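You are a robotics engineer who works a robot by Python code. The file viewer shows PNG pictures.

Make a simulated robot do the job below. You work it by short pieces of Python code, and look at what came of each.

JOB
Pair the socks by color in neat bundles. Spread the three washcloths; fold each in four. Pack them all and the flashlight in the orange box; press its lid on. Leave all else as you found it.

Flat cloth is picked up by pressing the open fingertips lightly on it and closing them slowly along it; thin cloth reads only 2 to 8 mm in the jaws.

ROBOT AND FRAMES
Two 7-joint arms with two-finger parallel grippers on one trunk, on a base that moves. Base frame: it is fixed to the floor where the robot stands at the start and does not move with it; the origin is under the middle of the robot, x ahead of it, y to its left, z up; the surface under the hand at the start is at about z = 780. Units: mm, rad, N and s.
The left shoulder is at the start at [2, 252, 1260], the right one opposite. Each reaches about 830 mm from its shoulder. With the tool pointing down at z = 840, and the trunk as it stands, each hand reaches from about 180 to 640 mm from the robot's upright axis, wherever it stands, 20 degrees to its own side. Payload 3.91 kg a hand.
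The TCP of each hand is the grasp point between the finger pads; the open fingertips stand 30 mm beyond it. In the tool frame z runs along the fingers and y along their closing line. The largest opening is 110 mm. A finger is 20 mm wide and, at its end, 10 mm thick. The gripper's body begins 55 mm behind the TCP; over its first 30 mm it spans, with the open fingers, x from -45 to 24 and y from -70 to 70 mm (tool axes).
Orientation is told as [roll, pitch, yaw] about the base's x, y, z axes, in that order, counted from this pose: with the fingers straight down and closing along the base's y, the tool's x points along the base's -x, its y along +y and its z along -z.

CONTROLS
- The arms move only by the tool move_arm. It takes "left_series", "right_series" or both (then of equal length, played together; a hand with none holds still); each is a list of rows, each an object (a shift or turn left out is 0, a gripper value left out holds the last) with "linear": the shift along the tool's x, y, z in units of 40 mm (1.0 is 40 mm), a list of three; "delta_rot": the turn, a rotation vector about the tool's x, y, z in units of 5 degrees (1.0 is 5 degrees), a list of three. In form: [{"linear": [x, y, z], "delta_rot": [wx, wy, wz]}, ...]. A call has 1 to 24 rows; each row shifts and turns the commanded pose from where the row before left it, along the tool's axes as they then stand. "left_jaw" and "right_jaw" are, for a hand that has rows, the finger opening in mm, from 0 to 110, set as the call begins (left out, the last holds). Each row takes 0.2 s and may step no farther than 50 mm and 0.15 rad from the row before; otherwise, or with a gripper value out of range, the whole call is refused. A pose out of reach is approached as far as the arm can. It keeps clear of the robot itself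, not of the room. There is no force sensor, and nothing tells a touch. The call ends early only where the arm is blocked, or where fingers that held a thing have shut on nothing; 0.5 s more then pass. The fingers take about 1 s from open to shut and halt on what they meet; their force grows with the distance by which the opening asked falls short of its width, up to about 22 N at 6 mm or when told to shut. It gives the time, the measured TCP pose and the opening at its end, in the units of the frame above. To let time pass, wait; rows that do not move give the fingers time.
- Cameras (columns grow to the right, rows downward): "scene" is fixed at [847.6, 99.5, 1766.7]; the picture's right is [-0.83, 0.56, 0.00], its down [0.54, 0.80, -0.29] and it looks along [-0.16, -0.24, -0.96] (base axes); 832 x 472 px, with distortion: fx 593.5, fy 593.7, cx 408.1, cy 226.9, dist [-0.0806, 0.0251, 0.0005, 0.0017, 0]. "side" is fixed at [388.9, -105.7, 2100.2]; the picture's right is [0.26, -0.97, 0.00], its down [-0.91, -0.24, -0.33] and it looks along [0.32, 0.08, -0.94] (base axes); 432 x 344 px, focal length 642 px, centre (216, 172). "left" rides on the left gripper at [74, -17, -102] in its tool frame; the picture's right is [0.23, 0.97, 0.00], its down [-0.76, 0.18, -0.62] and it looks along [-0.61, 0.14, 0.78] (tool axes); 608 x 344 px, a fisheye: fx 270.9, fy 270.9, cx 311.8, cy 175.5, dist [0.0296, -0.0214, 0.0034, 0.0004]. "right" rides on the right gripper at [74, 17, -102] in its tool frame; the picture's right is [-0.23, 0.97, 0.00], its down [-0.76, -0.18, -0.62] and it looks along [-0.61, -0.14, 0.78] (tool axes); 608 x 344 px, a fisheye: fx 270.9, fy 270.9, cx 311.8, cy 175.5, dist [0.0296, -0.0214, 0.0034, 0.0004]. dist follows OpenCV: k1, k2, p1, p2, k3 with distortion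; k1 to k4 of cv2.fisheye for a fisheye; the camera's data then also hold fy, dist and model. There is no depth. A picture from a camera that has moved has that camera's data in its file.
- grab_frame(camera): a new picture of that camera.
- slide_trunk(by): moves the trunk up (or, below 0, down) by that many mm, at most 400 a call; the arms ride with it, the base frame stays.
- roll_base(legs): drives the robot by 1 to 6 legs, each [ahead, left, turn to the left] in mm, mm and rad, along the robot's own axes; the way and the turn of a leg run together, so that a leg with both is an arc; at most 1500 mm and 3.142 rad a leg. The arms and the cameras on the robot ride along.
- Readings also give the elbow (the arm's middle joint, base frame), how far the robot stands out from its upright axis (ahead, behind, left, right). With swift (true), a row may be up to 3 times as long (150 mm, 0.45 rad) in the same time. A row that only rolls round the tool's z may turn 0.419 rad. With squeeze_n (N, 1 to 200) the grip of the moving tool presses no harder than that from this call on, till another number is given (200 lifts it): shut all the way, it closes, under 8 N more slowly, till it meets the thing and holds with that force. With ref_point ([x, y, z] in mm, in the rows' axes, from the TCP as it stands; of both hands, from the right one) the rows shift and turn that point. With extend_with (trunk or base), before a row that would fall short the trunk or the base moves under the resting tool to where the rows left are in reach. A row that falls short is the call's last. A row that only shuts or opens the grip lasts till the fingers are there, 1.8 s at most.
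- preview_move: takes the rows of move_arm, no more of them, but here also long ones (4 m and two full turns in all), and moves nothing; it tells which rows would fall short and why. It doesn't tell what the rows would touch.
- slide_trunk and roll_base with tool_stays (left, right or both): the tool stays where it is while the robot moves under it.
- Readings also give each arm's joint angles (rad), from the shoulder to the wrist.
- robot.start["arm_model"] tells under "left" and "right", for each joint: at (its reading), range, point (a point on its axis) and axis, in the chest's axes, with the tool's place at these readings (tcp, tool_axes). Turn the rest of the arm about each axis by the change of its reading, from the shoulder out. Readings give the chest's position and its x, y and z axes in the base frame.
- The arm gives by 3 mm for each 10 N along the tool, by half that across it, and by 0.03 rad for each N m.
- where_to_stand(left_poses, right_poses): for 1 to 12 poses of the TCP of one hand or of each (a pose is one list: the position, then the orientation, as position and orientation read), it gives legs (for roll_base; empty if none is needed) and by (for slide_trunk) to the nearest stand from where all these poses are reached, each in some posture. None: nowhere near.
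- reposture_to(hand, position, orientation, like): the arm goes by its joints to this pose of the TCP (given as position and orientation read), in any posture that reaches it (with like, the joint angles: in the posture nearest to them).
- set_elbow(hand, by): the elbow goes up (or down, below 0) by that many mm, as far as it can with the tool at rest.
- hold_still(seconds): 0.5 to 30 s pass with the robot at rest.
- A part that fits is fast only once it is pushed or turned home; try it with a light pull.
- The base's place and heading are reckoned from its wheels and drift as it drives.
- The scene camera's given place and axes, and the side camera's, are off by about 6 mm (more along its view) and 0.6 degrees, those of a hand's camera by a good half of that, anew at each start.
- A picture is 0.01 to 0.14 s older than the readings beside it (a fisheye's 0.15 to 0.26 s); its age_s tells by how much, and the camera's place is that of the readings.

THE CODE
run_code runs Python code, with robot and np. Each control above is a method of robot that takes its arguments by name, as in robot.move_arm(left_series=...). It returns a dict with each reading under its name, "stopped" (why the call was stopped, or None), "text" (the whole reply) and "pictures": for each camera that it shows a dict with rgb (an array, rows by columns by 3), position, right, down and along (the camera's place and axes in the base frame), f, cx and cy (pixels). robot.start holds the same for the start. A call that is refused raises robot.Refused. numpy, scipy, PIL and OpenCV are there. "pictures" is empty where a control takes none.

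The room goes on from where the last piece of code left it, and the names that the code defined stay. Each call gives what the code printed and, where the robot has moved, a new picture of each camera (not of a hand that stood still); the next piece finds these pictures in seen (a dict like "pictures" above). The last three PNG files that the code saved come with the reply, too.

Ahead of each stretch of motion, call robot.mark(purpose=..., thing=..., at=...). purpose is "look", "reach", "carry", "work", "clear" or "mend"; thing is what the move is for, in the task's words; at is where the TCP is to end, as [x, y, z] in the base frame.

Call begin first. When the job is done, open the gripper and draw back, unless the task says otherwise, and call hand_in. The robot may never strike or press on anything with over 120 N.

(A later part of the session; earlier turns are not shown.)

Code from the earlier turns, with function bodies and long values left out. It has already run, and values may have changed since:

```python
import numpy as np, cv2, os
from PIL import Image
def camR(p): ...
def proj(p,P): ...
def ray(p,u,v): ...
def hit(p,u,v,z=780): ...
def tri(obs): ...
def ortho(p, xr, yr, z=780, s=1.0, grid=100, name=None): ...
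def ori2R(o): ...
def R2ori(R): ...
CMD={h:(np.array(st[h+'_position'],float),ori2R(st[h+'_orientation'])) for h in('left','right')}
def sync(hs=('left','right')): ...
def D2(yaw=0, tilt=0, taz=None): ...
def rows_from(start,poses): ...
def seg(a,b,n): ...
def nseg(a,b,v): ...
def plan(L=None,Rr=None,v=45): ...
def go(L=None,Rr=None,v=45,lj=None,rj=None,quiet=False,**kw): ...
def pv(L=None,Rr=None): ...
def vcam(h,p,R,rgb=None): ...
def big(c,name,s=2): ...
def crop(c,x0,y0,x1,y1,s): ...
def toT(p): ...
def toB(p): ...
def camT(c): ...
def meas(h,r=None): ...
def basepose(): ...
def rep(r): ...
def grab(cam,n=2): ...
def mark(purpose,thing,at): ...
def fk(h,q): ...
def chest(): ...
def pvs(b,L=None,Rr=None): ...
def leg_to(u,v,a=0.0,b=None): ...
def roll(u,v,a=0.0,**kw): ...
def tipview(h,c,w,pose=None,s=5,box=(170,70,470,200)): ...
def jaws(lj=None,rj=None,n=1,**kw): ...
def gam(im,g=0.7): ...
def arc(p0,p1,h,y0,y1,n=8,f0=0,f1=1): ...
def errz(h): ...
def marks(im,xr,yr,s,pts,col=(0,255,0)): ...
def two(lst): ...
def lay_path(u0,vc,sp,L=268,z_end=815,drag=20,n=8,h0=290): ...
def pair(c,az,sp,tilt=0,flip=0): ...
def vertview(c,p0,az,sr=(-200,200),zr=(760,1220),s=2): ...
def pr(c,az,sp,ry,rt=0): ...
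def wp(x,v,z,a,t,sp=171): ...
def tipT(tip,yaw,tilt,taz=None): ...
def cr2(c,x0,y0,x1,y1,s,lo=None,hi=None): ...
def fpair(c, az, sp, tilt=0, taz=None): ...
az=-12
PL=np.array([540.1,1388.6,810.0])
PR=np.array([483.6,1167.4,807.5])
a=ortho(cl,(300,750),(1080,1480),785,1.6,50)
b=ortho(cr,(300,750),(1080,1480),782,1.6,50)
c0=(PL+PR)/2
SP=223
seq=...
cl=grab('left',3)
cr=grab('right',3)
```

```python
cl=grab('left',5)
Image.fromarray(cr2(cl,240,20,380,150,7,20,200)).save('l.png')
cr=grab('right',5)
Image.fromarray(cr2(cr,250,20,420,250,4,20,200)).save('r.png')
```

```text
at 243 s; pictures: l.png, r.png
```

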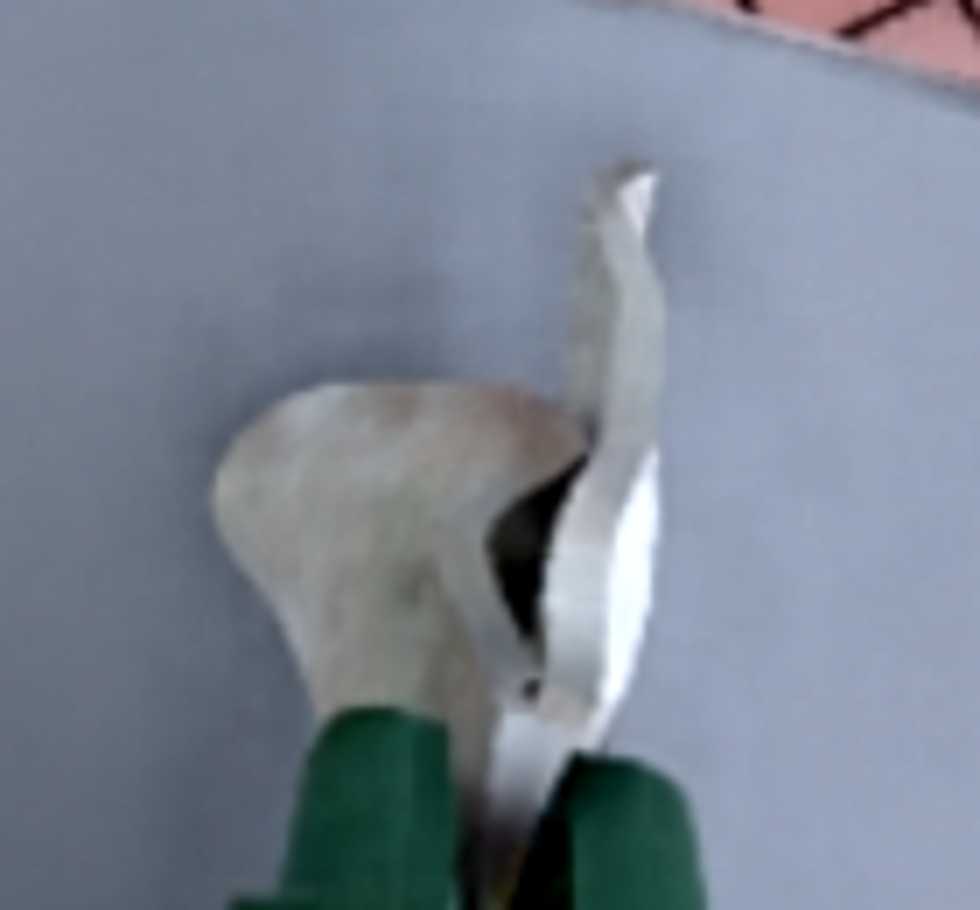

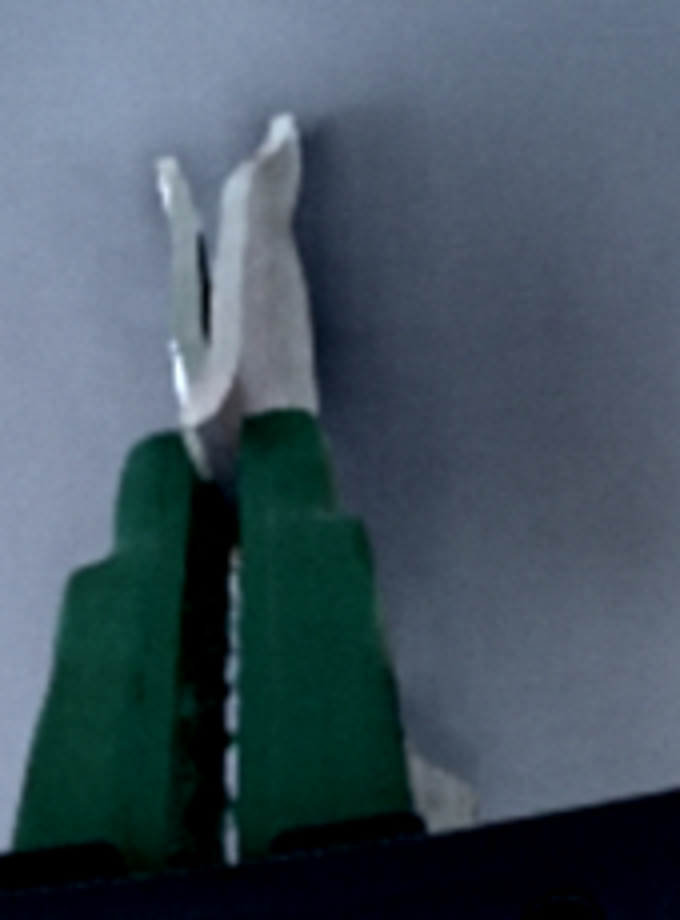

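```python
rows=[{'linear':[0,0,-d/40],'delta_rot':[0,0,0]} for d in (45,125,-125,-45)]
r=robot.preview_move(left_series=rows,right_series=rows); print(r['text'])
if 'every row' in r['text']:
    mark('mend','white washcloth',CMD['left'][0])
    r=robot.move_arm(left_series=rows,right_series=rows,swift=True); rep(r)
    cl=grab('left',2)
    Image.fromarray(cr2(cl,240,20,380,150,6,20,200)).save('l.png')
```

```text
every row is in reach
t=244.5 stopped=None
 left: [ 603.9 1390.9  955.1] rpy=[  0.2   0.2 -90.1] w=6.5 err=[-0.1 -0.1  1.6] q=[1.946, 0.881, -1.812, 1.963, 1.513, -1.372, -0.483] elbow=[ 436. 1642. 1208.]
 right: [ 596.4 1162.4  951. ] rpy=[-0.5  0.1 90. ] w=4.3 err=[ 0.4 -0.6  0.5] q=[1.878, 0.194, -1.733, 1.656, 1.525, -1.407, -0.103] elbow=[ 532.  864. 1192.]
 base [ 1.622590e+02  1.151426e+03 -4.000000e-03] trunk [-460.0, 54.0]
at 245 s; pictures: scene, side, l.png
```

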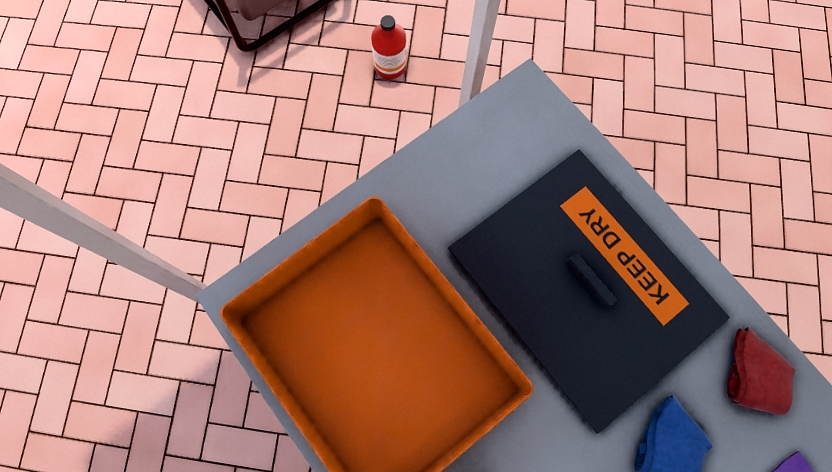

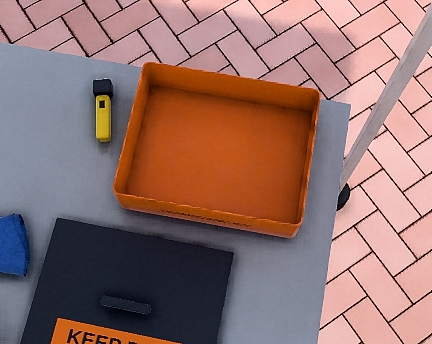

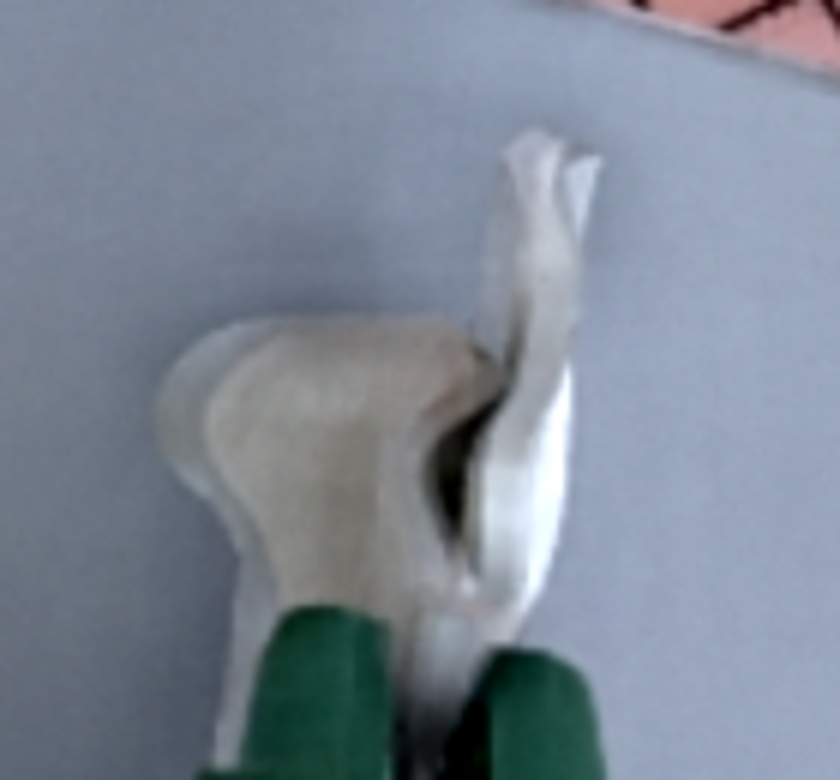

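```python
import time; time.sleep(2.0)
cl=grab('left',4); cr=grab('right',4)
a=ortho(cl,(520,680),(1300,1470),810,5,20); b=ortho(cr,(520,680),(1090,1260),808,5,20)
Image.fromarray(np.hstack([a,b])).save('o.png')
Image.fromarray(cr2(cl,255,30,360,140,9,10,190)).save('l.png')
```

```text
at 247 s; pictures: o.png, l.png
```

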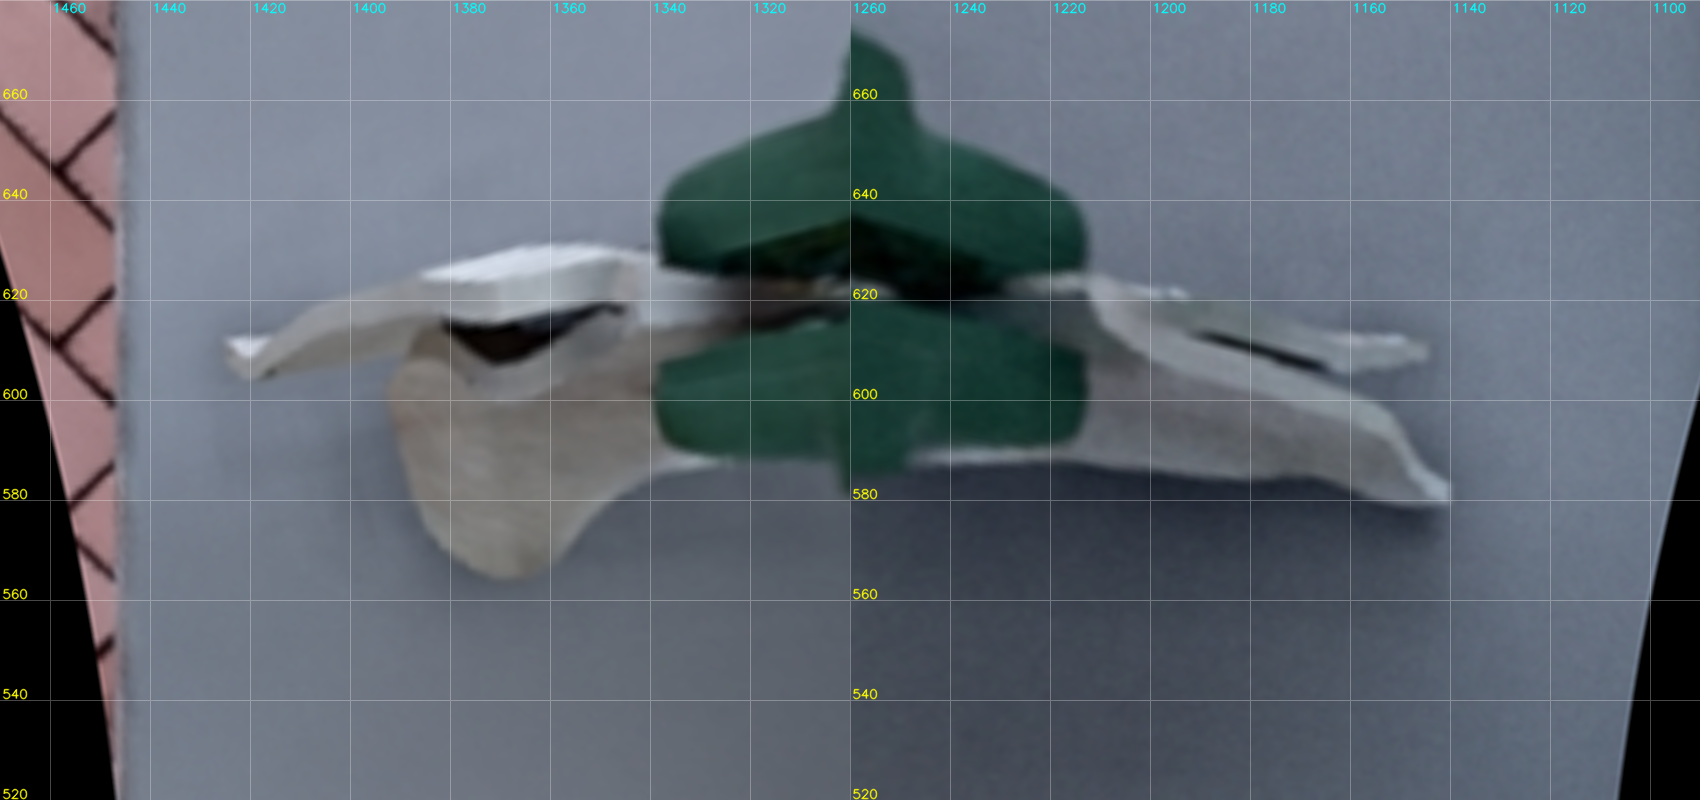

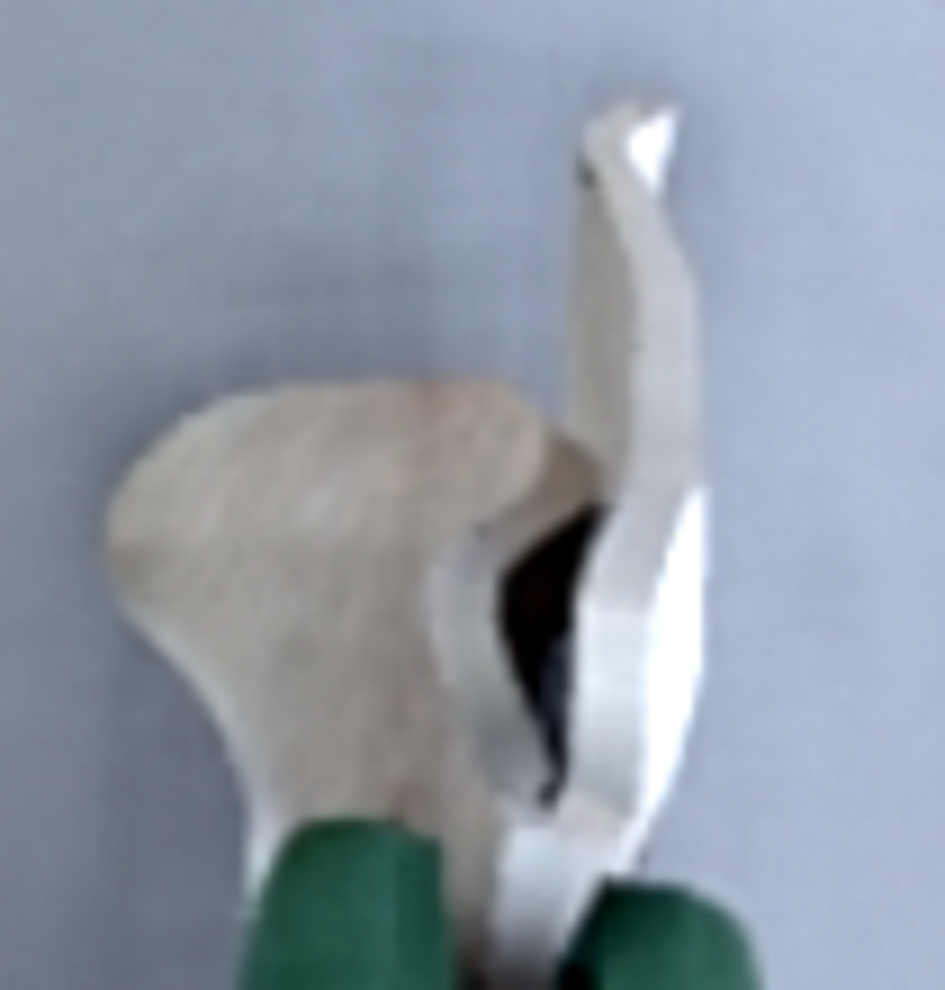

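```python
print(np.round(robot.start['arm_model']['left']['range'],2).tolist()); print(np.round(robot.start['arm_model']['right']['range'],2).tolist())
VC=1248
lay=[fpair([590,VC,925],0,SP),fpair([545,VC,880],0,SP,10),fpair([495,VC,822],0,SP,20)]
L,Rr=two(lay)
for yaw in (0,30,60,90):
    print('yaw',yaw)
    pv(L+[(np.array([560,1480,920.]),D2(-60))]*4, Rr+[(np.array([560,1280,890.]),D2(yaw)),(np.array([605,1355,815.]),D2(yaw)),(np.array([540,1310,890.]),D2(yaw)),(np.array([470,1270,840.]),D2(yaw))])
```

```text
[[-1.15, 2.97], [-0.4, 2.57], [-2.57, 2.57], [0.03, 2.51], [-2.86, 2.86], [-2.01, 2.01], [-3.0, 3.0]]
[[-1.15, 2.97], [-0.4, 2.57], [-2.57, 2.57], [0.03, 2.51], [-2.86, 2.86], [-2.01, 2.01], [-3.0, 3.0]]
yaw 0
right hand would fall short: row 5, 6 (row 5: the arm would meet the robot's body; short by 54.0 mm and 0.0 rad; another posture of the arm reaches the last pose; with extend_with the robot looks for a place from which the rows are in reach)
yaw 30
right hand would fall short: row 5, 6 (row 5: the arm would meet the robot's body; short by 54.0 mm and 0.0 rad; another posture of the arm reaches the last pose; with extend_with the robot looks for a place from which the rows are in reach)
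yaw 60
right hand would fall short: row 5, 6 (row 5: the arm would meet the robot's body; short by 55.0 mm and 0.0 rad; another posture of the arm reaches the last pose; with extend_with the robot looks for a place from which the rows are in reach)
yaw 90
right hand would fall short: row 5, 6 (row 5: the arm would meet the robot's body; short by 58.0 mm and 0.0 rad; another posture of the arm reaches the last pose; with extend_with the robot looks for a place from which the rows are in reach)
at 247 s; pictures: scene, side
```

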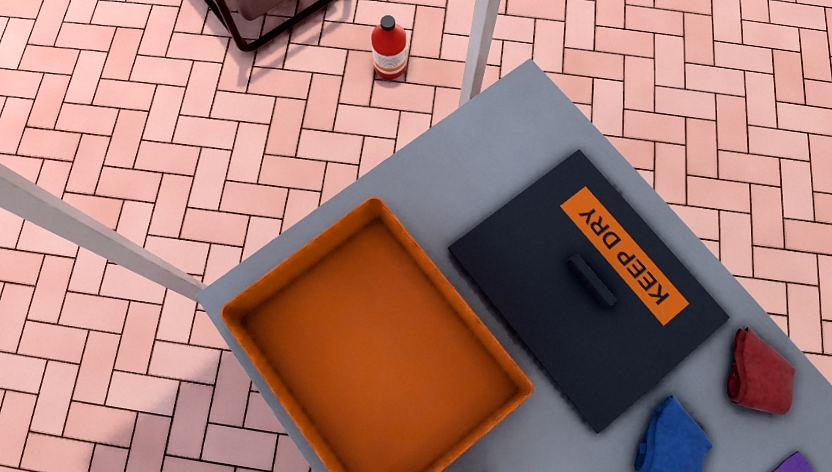

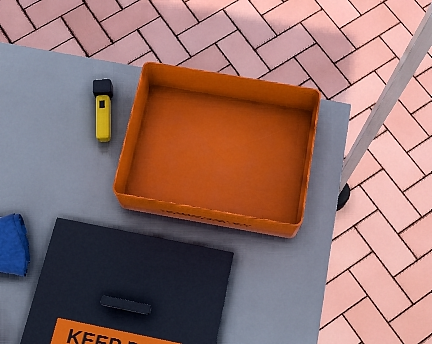

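```python
VC=1256
lay=[fpair([604,1264,940],0,SP),fpair([586,1258,918],0,SP,2),fpair([561,VC,896],0,SP,6),fpair([535,VC,872],0,SP,10),fpair([511,VC,848],0,SP,15),fpair([492,VC,824],0,SP,20)]
r=pv(*two(lay))
if 'every row' in r['text']:
    mark('work','white washcloth',lay[-1][0][0])
    go(*two(lay),v=22)
    cl=grab('left',3); cr=grab('right',3); big(cl,'l.png'); big(cr,'r.png')
```

```text
every row is in reach
t=249.8 stopped=None
 left: [ 485.8 1369.3  825.5] rpy=[ 20.2  -0.1 -90.1] w=6.2 err=[ 0.1 -0.7  1.8] q=[1.58, 0.93, -2.044, 2.367, 0.513, -1.271, 0.15] elbow=[ 407. 1654. 1122.]
 right: [ 479.  1141.4  821.1] rpy=[-20.2  -0.2  89.8] w=4.3 err=[ 1.3 -0.6  0.4] q=[1.658, 0.157, -2.059, 2.063, 0.771, -1.417, 0.553] elbow=[ 521.  874. 1111.]
 base [ 1.623590e+02  1.151421e+03 -4.000000e-03] trunk [-460.0, 54.0]
at 250 s; pictures: scene, right, left, side, l.png, r.png
```

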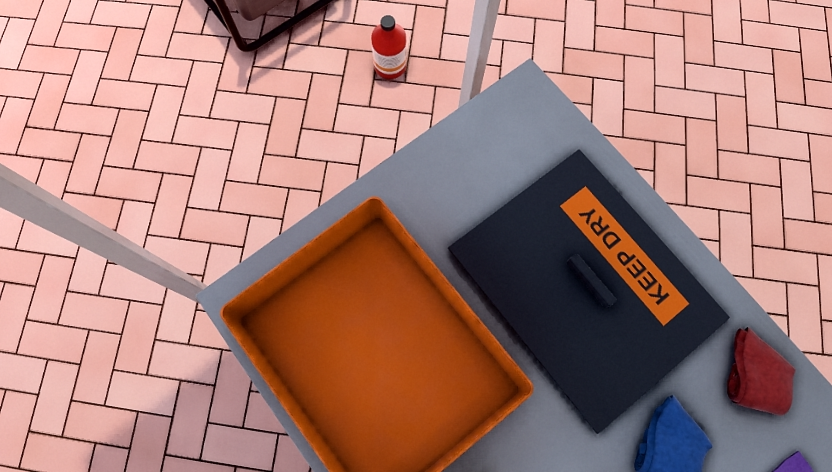

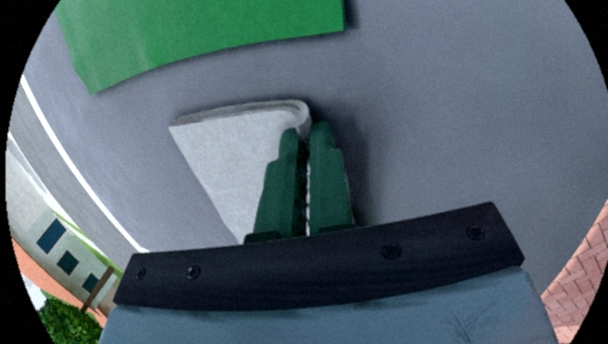

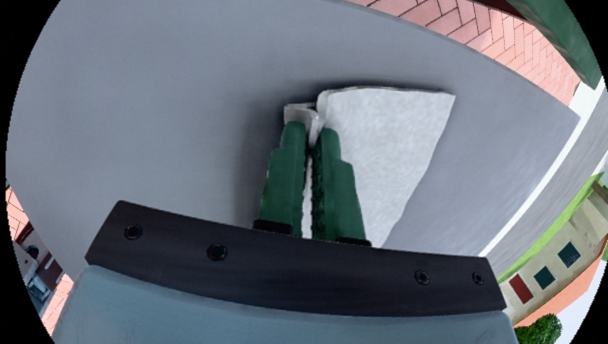

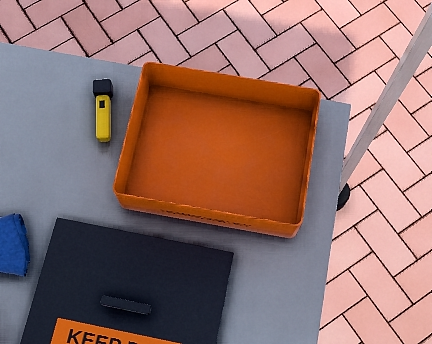

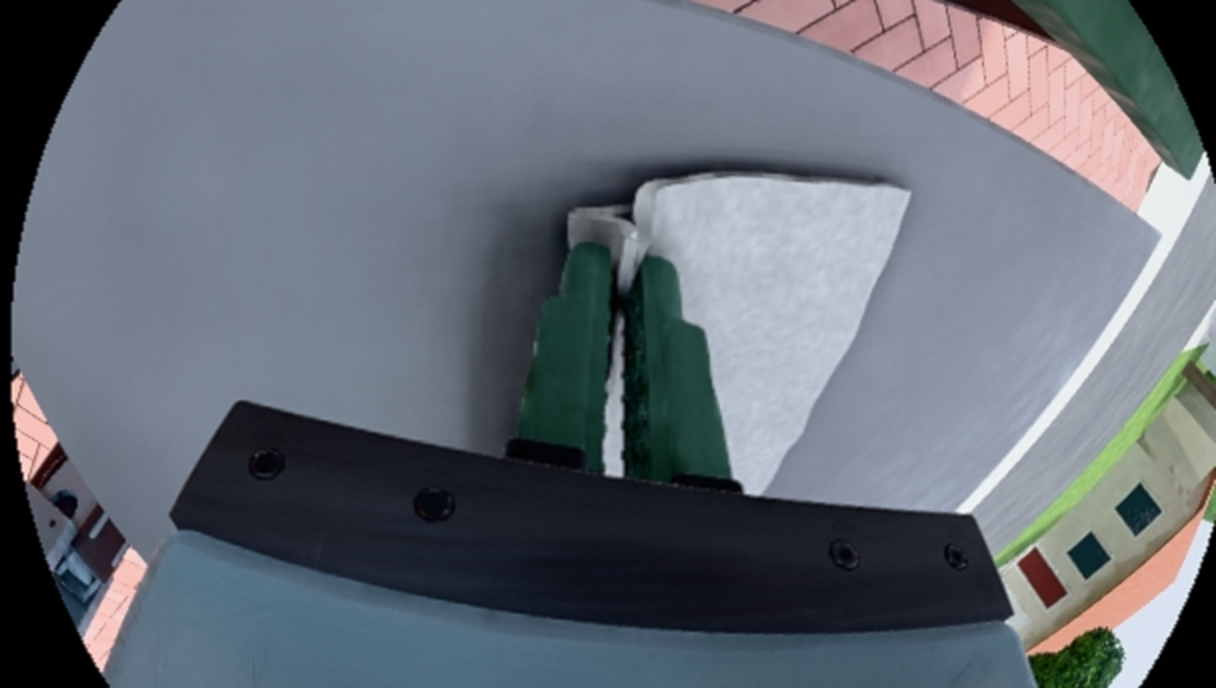

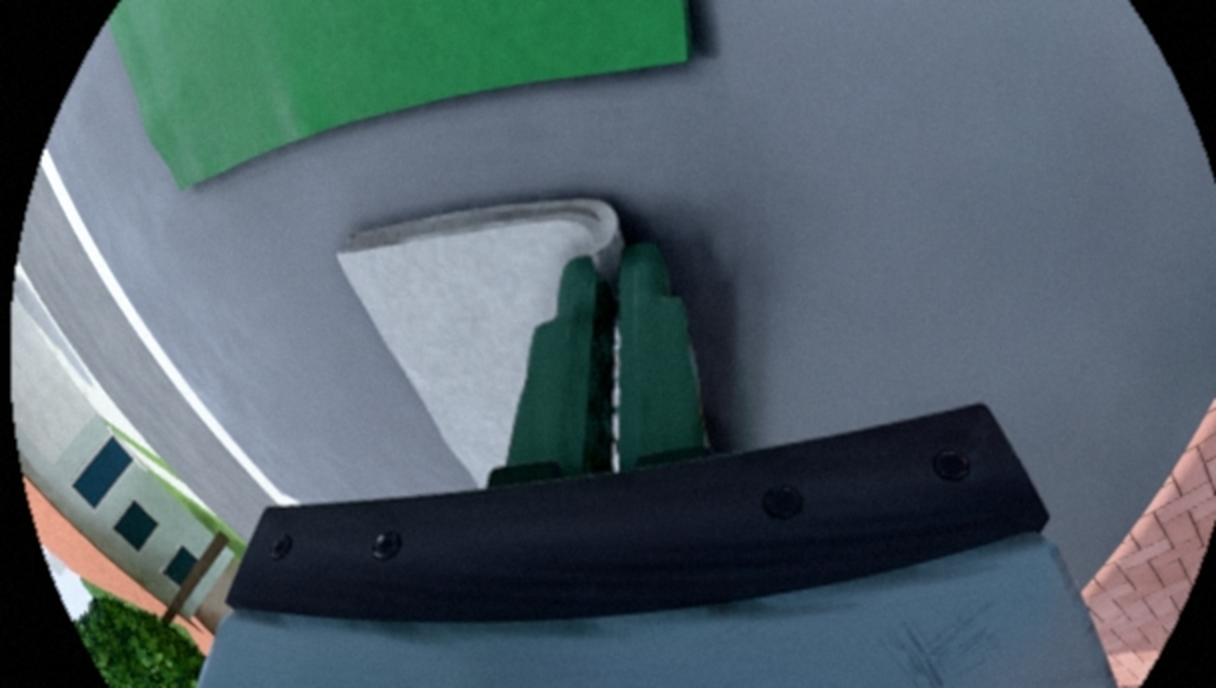

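```python
up=[fpair([491,VC,825],0,SP,20),fpair([488,VC,827],0,SP,20),fpair([486,VC,832],0,SP,18),fpair([490,VC,860],0,SP,12),fpair([515,VC,890],0,SP,3)]
mark('clear','white washcloth',up[-1][0][0])
go(*two(up),v=35,lj=44,rj=44)
cl=grab('left',4); cr=grab('right',4); big(cl,'l.png')
a=ortho(cl,(420,700),(1080,1450),789,2.2,50); b=ortho(cr,(420,700),(1080,1450),786,2.2,50)
Image.fromarray(np.hstack([a,b])).save('o.png')
```

```text
t=251.6 stopped=None
 left: [ 517.5 1369.4  893.1] rpy=[  3.    0.  -90.1] w=44.4 err=[ 0.  -0.6  1.6] q=[1.834, 0.92, -1.925, 2.251, 1.218, -1.276, -0.171] elbow=[ 426. 1651. 1178.]
 right: [ 510.4 1141.5  889.2] rpy=[-2.9  0.  89.8] w=44.4 err=[ 0.9 -0.5  0.7] q=[1.787, 0.253, -1.85, 1.97, 1.292, -1.344, 0.201] elbow=[ 527.  844. 1157.]
 base [ 1.623590e+02  1.151421e+03 -4.000000e-03] trunk [-460.0, 54.0]
at 252 s; pictures: scene, right, left, side, l.png, o.png
```

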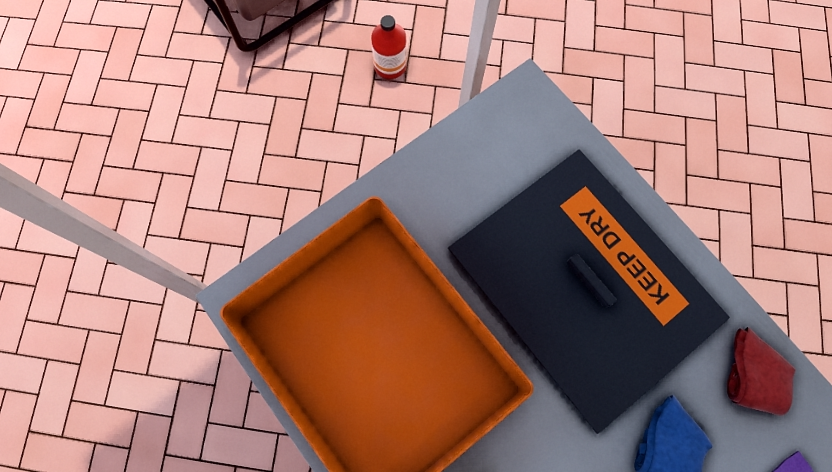

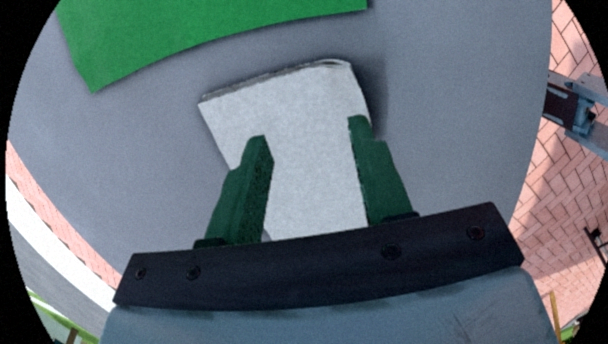

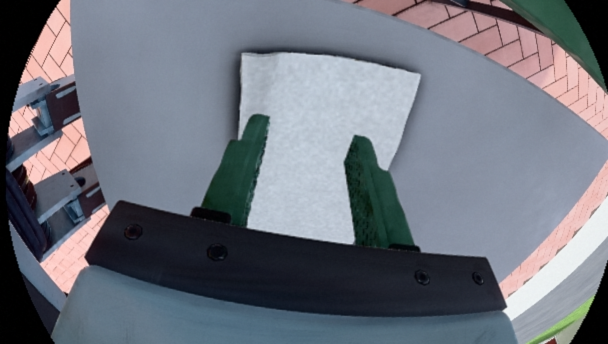

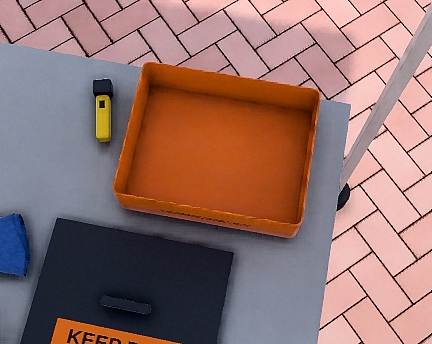

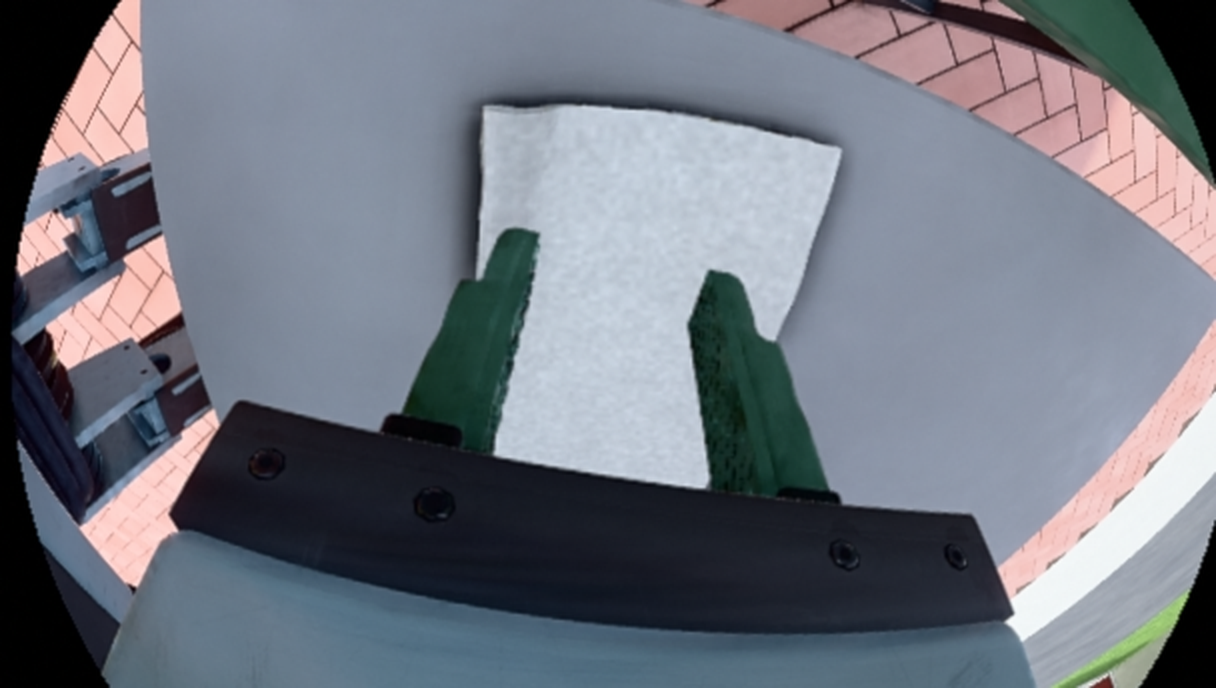

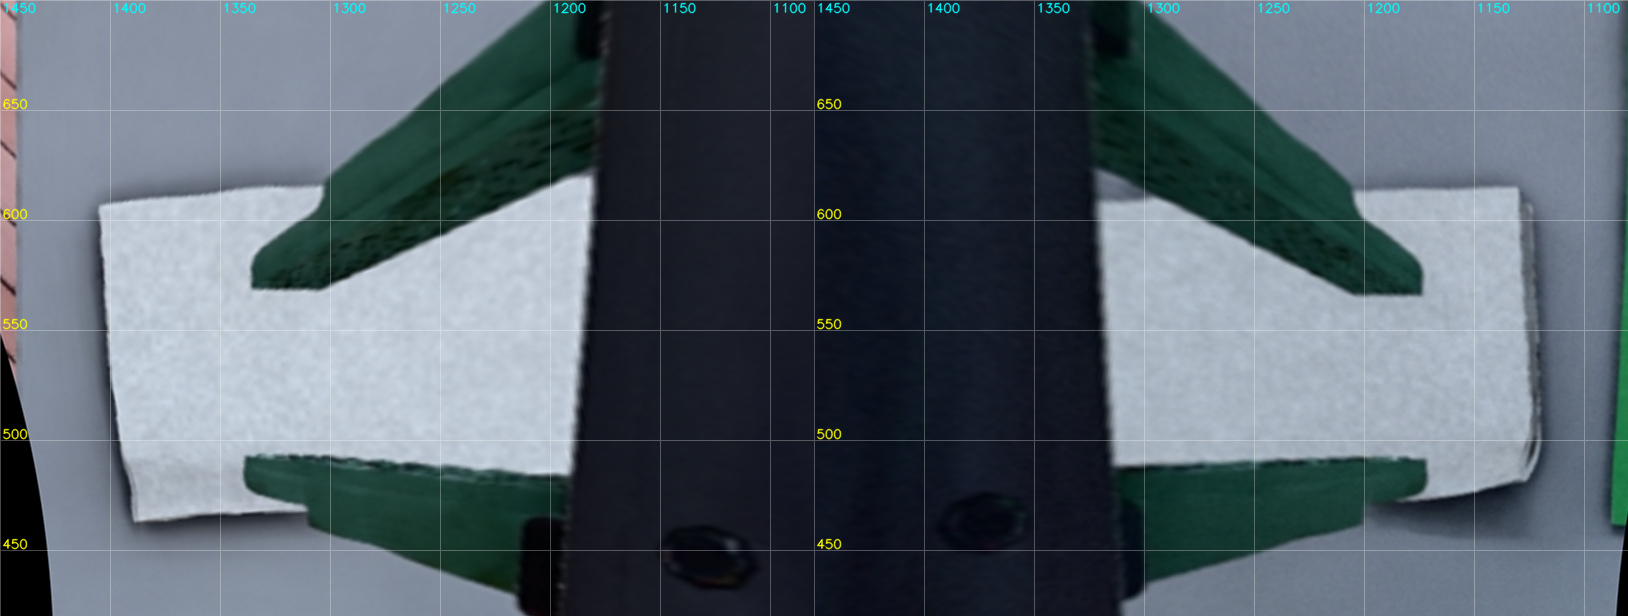

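```python
def camfrom(c,h,pos,R):
    # camera dict c (taken at the present pose of hand h) moved to tool pose (pos,R)
    p0,R0_=meas(h); Q=R@R0_.T; d=dict(c)
    d['position']=np.array(pos)+Q@(np.array(c['position'])-p0)
    for k in('right','down','along'): d[k]=Q@np.array(c[k])
    return d
c1=camfrom(cl,'left',[485.8,1369.3,825.5],D2(-90.1,20.2,0))
print(tri([(c1,455,95),(cl,421,73.8)]))
Image.fromarray(np.vstack([cr2(cl,225,35,440,190,5,170,235)])).save('l.png')
Image.fromarray(np.vstack([cr2(cl,225,35,440,110,6,30,200)])).save('r.png')
```

```text
(array([ 606.3, 1405.6,  790.5]), [0.2, 0.2])
at 252 s; pictures: l.png, r.png
```

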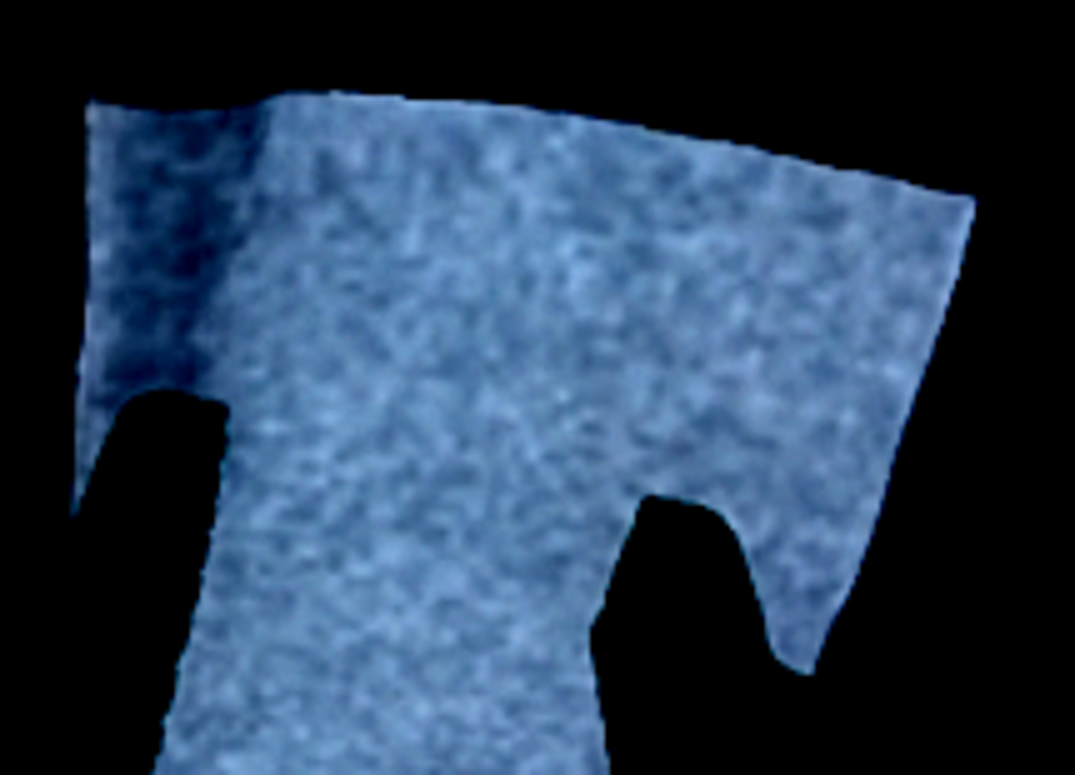

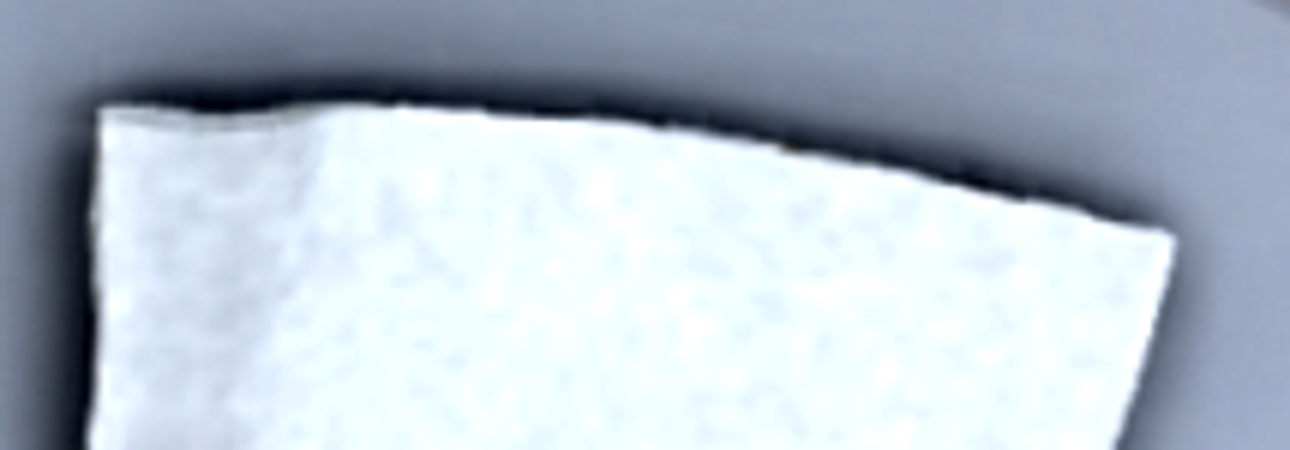

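```python
W=[(np.array([590,1370,880.]),D2(-130,12,200)),(np.array([650,1355,842.]),D2(-165,33,195))]
r=pv(W)
if 'every row' in r['text']:
    mark('look','white washcloth',W[-1][0])
    go(W,None,v=45,lj=70)
    cl2=grab('left',4); big(cl2,'l.png')
```

```text
every row is in reach
t=254.6 stopped=None
 left: [ 650.9 1354.5  843.9] rpy=[   0.2  -33.2 -165.2] w=70.3 err=[ 0.9 -0.5  1.9] q=[1.639, 0.454, -1.754, 1.04, 1.948, -1.587, -2.344] elbow=[ 503. 1523. 1117.]
 right: [ 510.4 1141.6  889.1] rpy=[-3.   0.  89.8] w=44.4 err=[ 0.9 -0.4  0.6] q=[1.787, 0.253, -1.85, 1.97, 1.288, -1.344, 0.202] elbow=[ 527.  844. 1157.]
 base [ 1.623590e+02  1.151421e+03 -4.000000e-03] trunk [-460.0, 54.0]
at 255 s; pictures: scene, left, side, l.png
```

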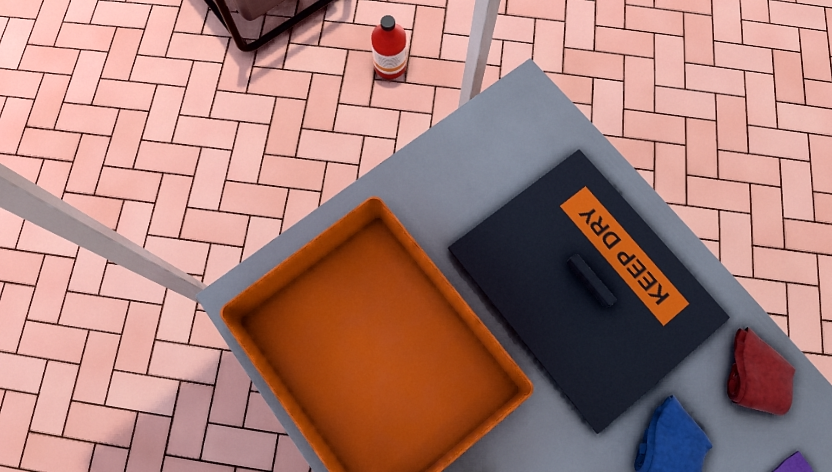

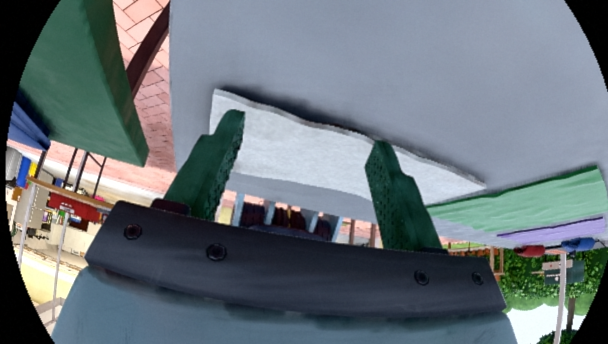

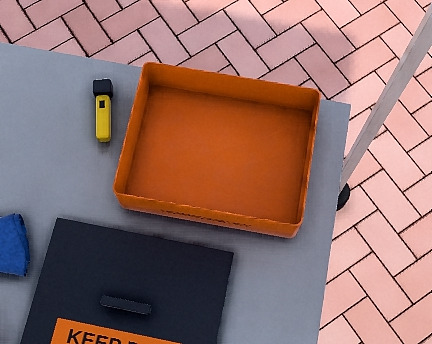

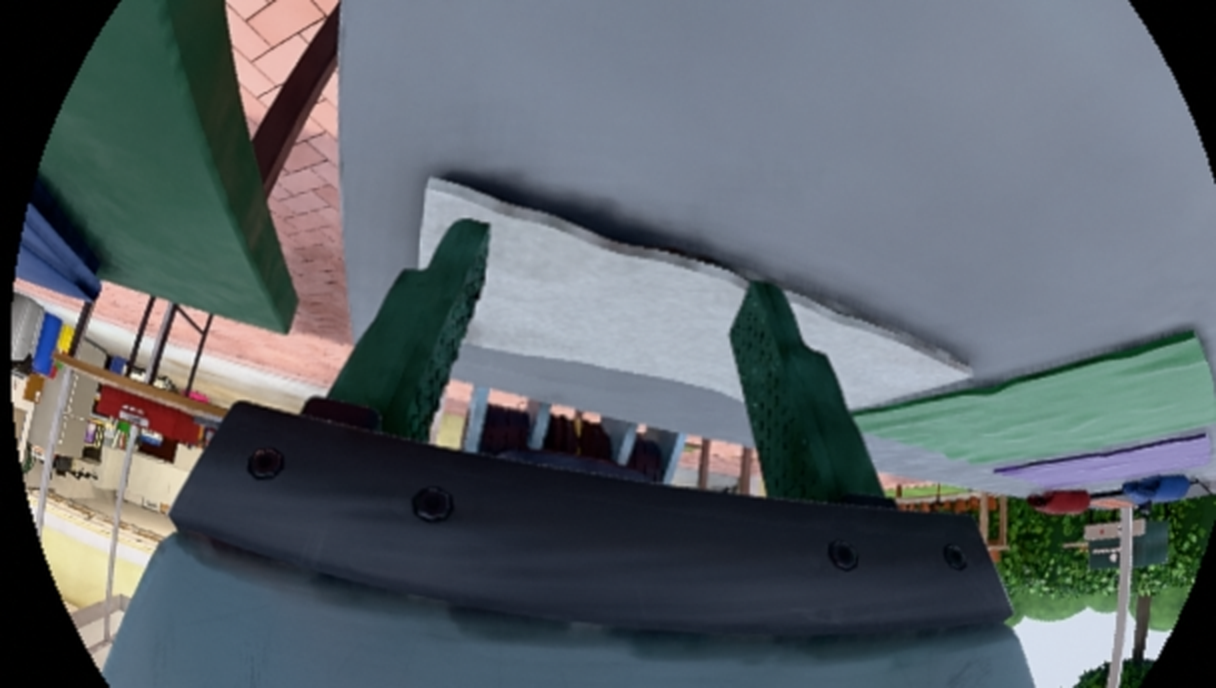

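```python
cl2=grab('left',10)
im=cr2(cl2,195,65,400,165,7.5)
im=gam(im,0.55)
Image.fromarray(im[::-1,::-1].copy()).save('l.png')
im=gam(cr2(cl2,330,110,500,200,8),0.6); Image.fromarray(im[::-1,::-1].copy()).save('r.png')
print(tri([(cl2,214.5,95),(cl,421,73.8)]))
```

```text
(array([ 603.3, 1407.9,  796.1]), [1.1, 1.1])
at 255 s; pictures: l.png, r.png
```

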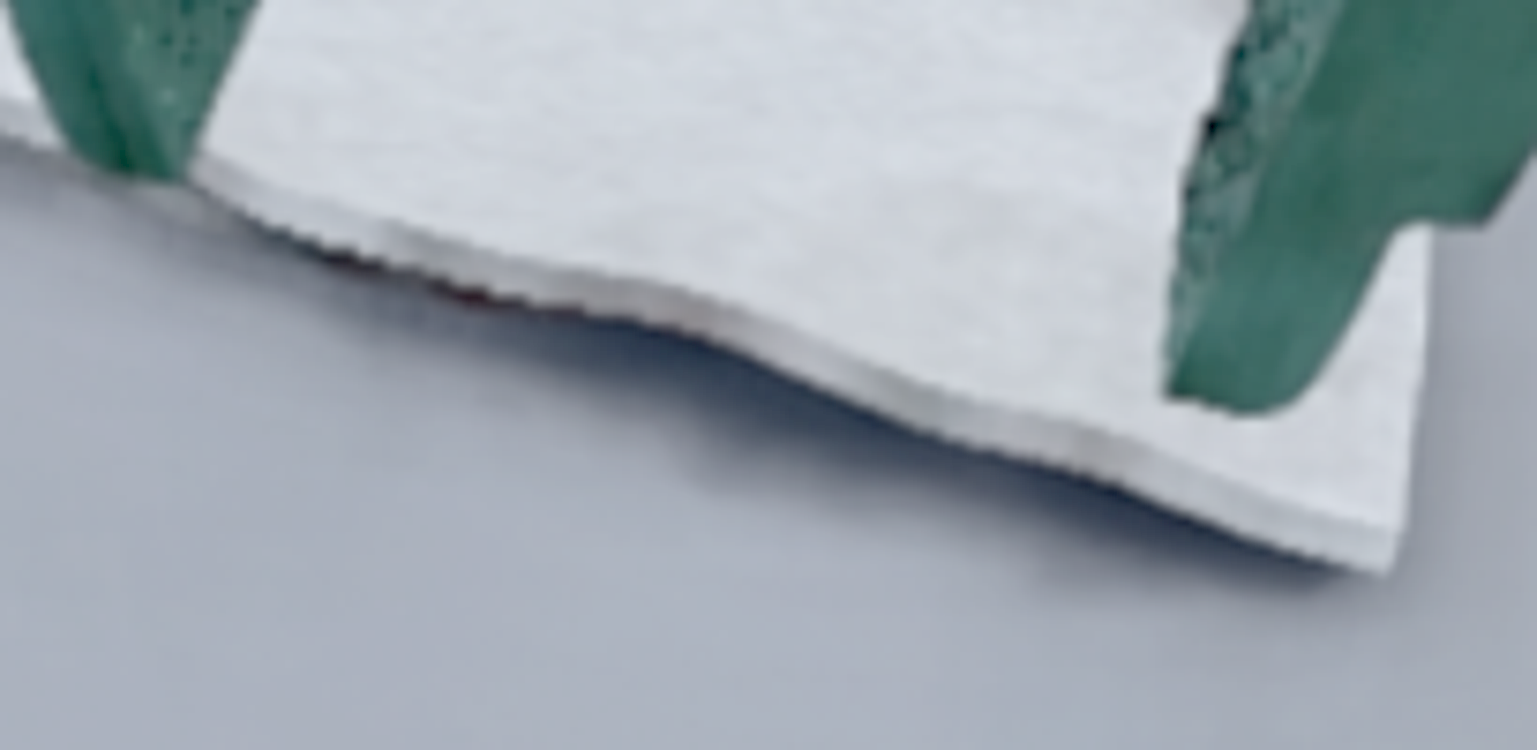

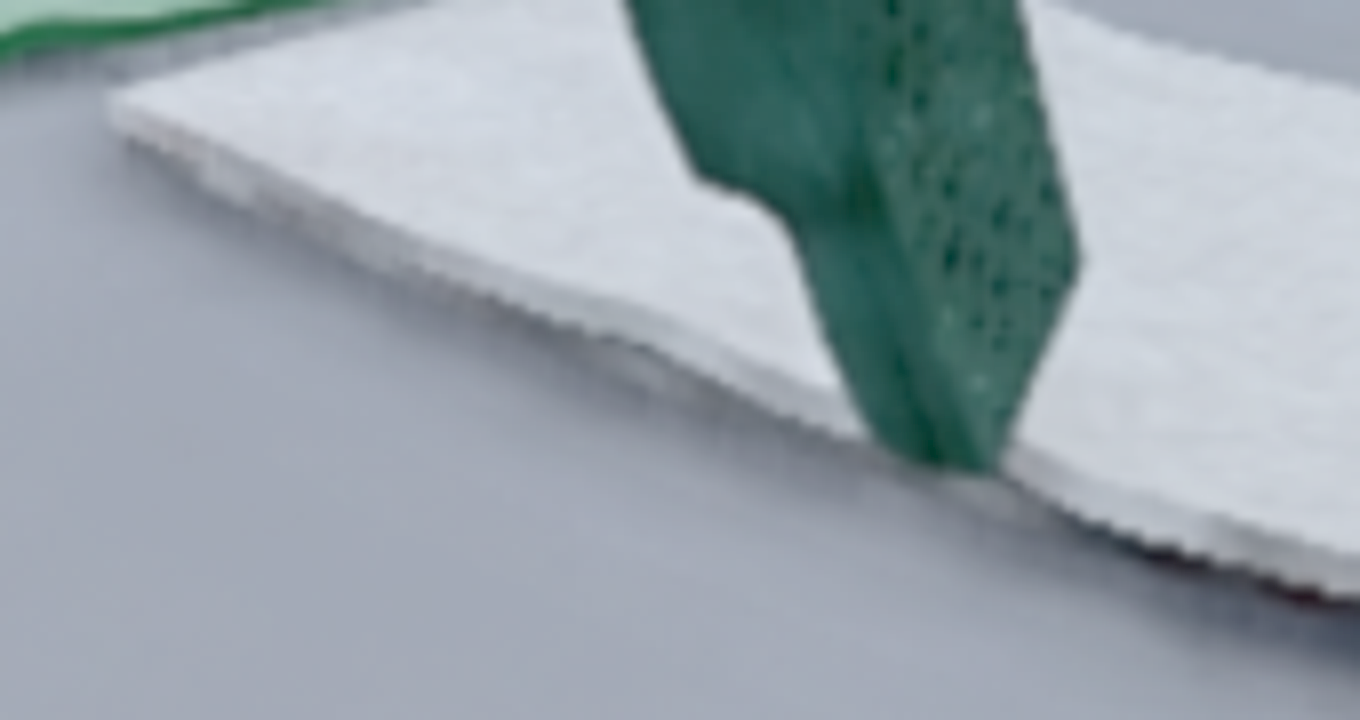

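```python
Lw=(np.array([700,1400,900.]),D2(-170,20,200))
for yaw,t in ((60,20),(60,28),(60,35),(75,25),(75,32),(90,25),(90,32)):
    print(yaw,t,end=' ')
    r=robot.preview_move(left_series=rows_from(CMD['left'],[Lw]*3),right_series=rows_from(CMD['right'],[tipT([540,1260,850],yaw,t),tipT([578,1378,820],yaw,t),tipT([578,1378,782],yaw,t)]))
    print(r['text'][:170])
```

```text
60 20 every row is in reach
60 28 every row is in reach
60 35 every row is in reach
75 25 every row is in reach
75 32 every row is in reach
90 25 every row is in reach
90 32 every row is in reach
at 255 s; pictures: scene, side
```

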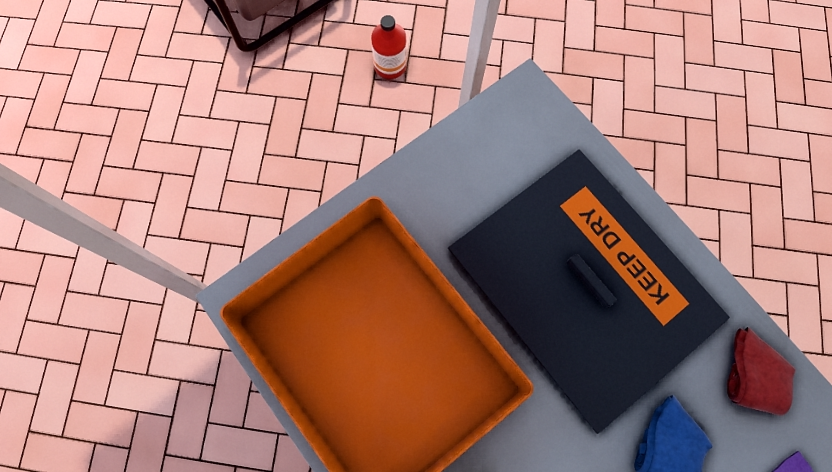

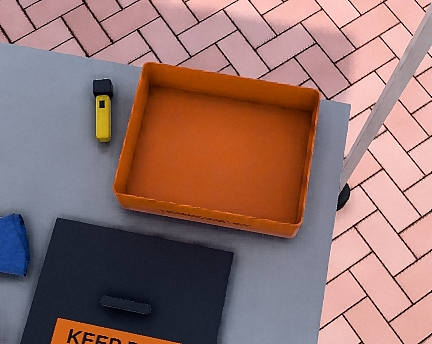

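```python
Lw=(np.array([705,1395,870.]),D2(-172,25,195))
Wr=[tipT([545,1270,850],70,12),tipT([576,1376,825],55,20)]
mark('mend','white washcloth',Wr[-1][0])
go([(np.array([690,1385,865.]),Lw[1]),Lw],Wr,v=40,rj=40,lj=30)
cr=grab('right',4); big(cr,'r.png')
b=ortho(cr,(440,680),(1250,1460),792,4,20,'o.png')
```

```text
t=256.6 stopped=None
 left: [ 704.8 1394.5  871.3] rpy=[   3.4  -24.8 -173. ] w=30.2 err=[-0.2 -0.5  1.3] q=[1.709, 0.447, -1.756, 0.901, 1.885, -1.585, -2.581] elbow=[ 508. 1520. 1139.]
 right: [ 570.9 1366.4  853.9] rpy=[ -0.1 -19.9  55.1] w=40.3 err=[ 0.8 -1.2  0.7] q=[1.567, -0.262, -1.745, 1.229, 1.079, -1.105, 0.651] elbow=[ 495. 1014. 1097.]
 base [ 1.623530e+02  1.151321e+03 -4.000000e-03] trunk [-460.0, 54.0]
at 257 s; pictures: scene, right, left, side, r.png, o.png
```

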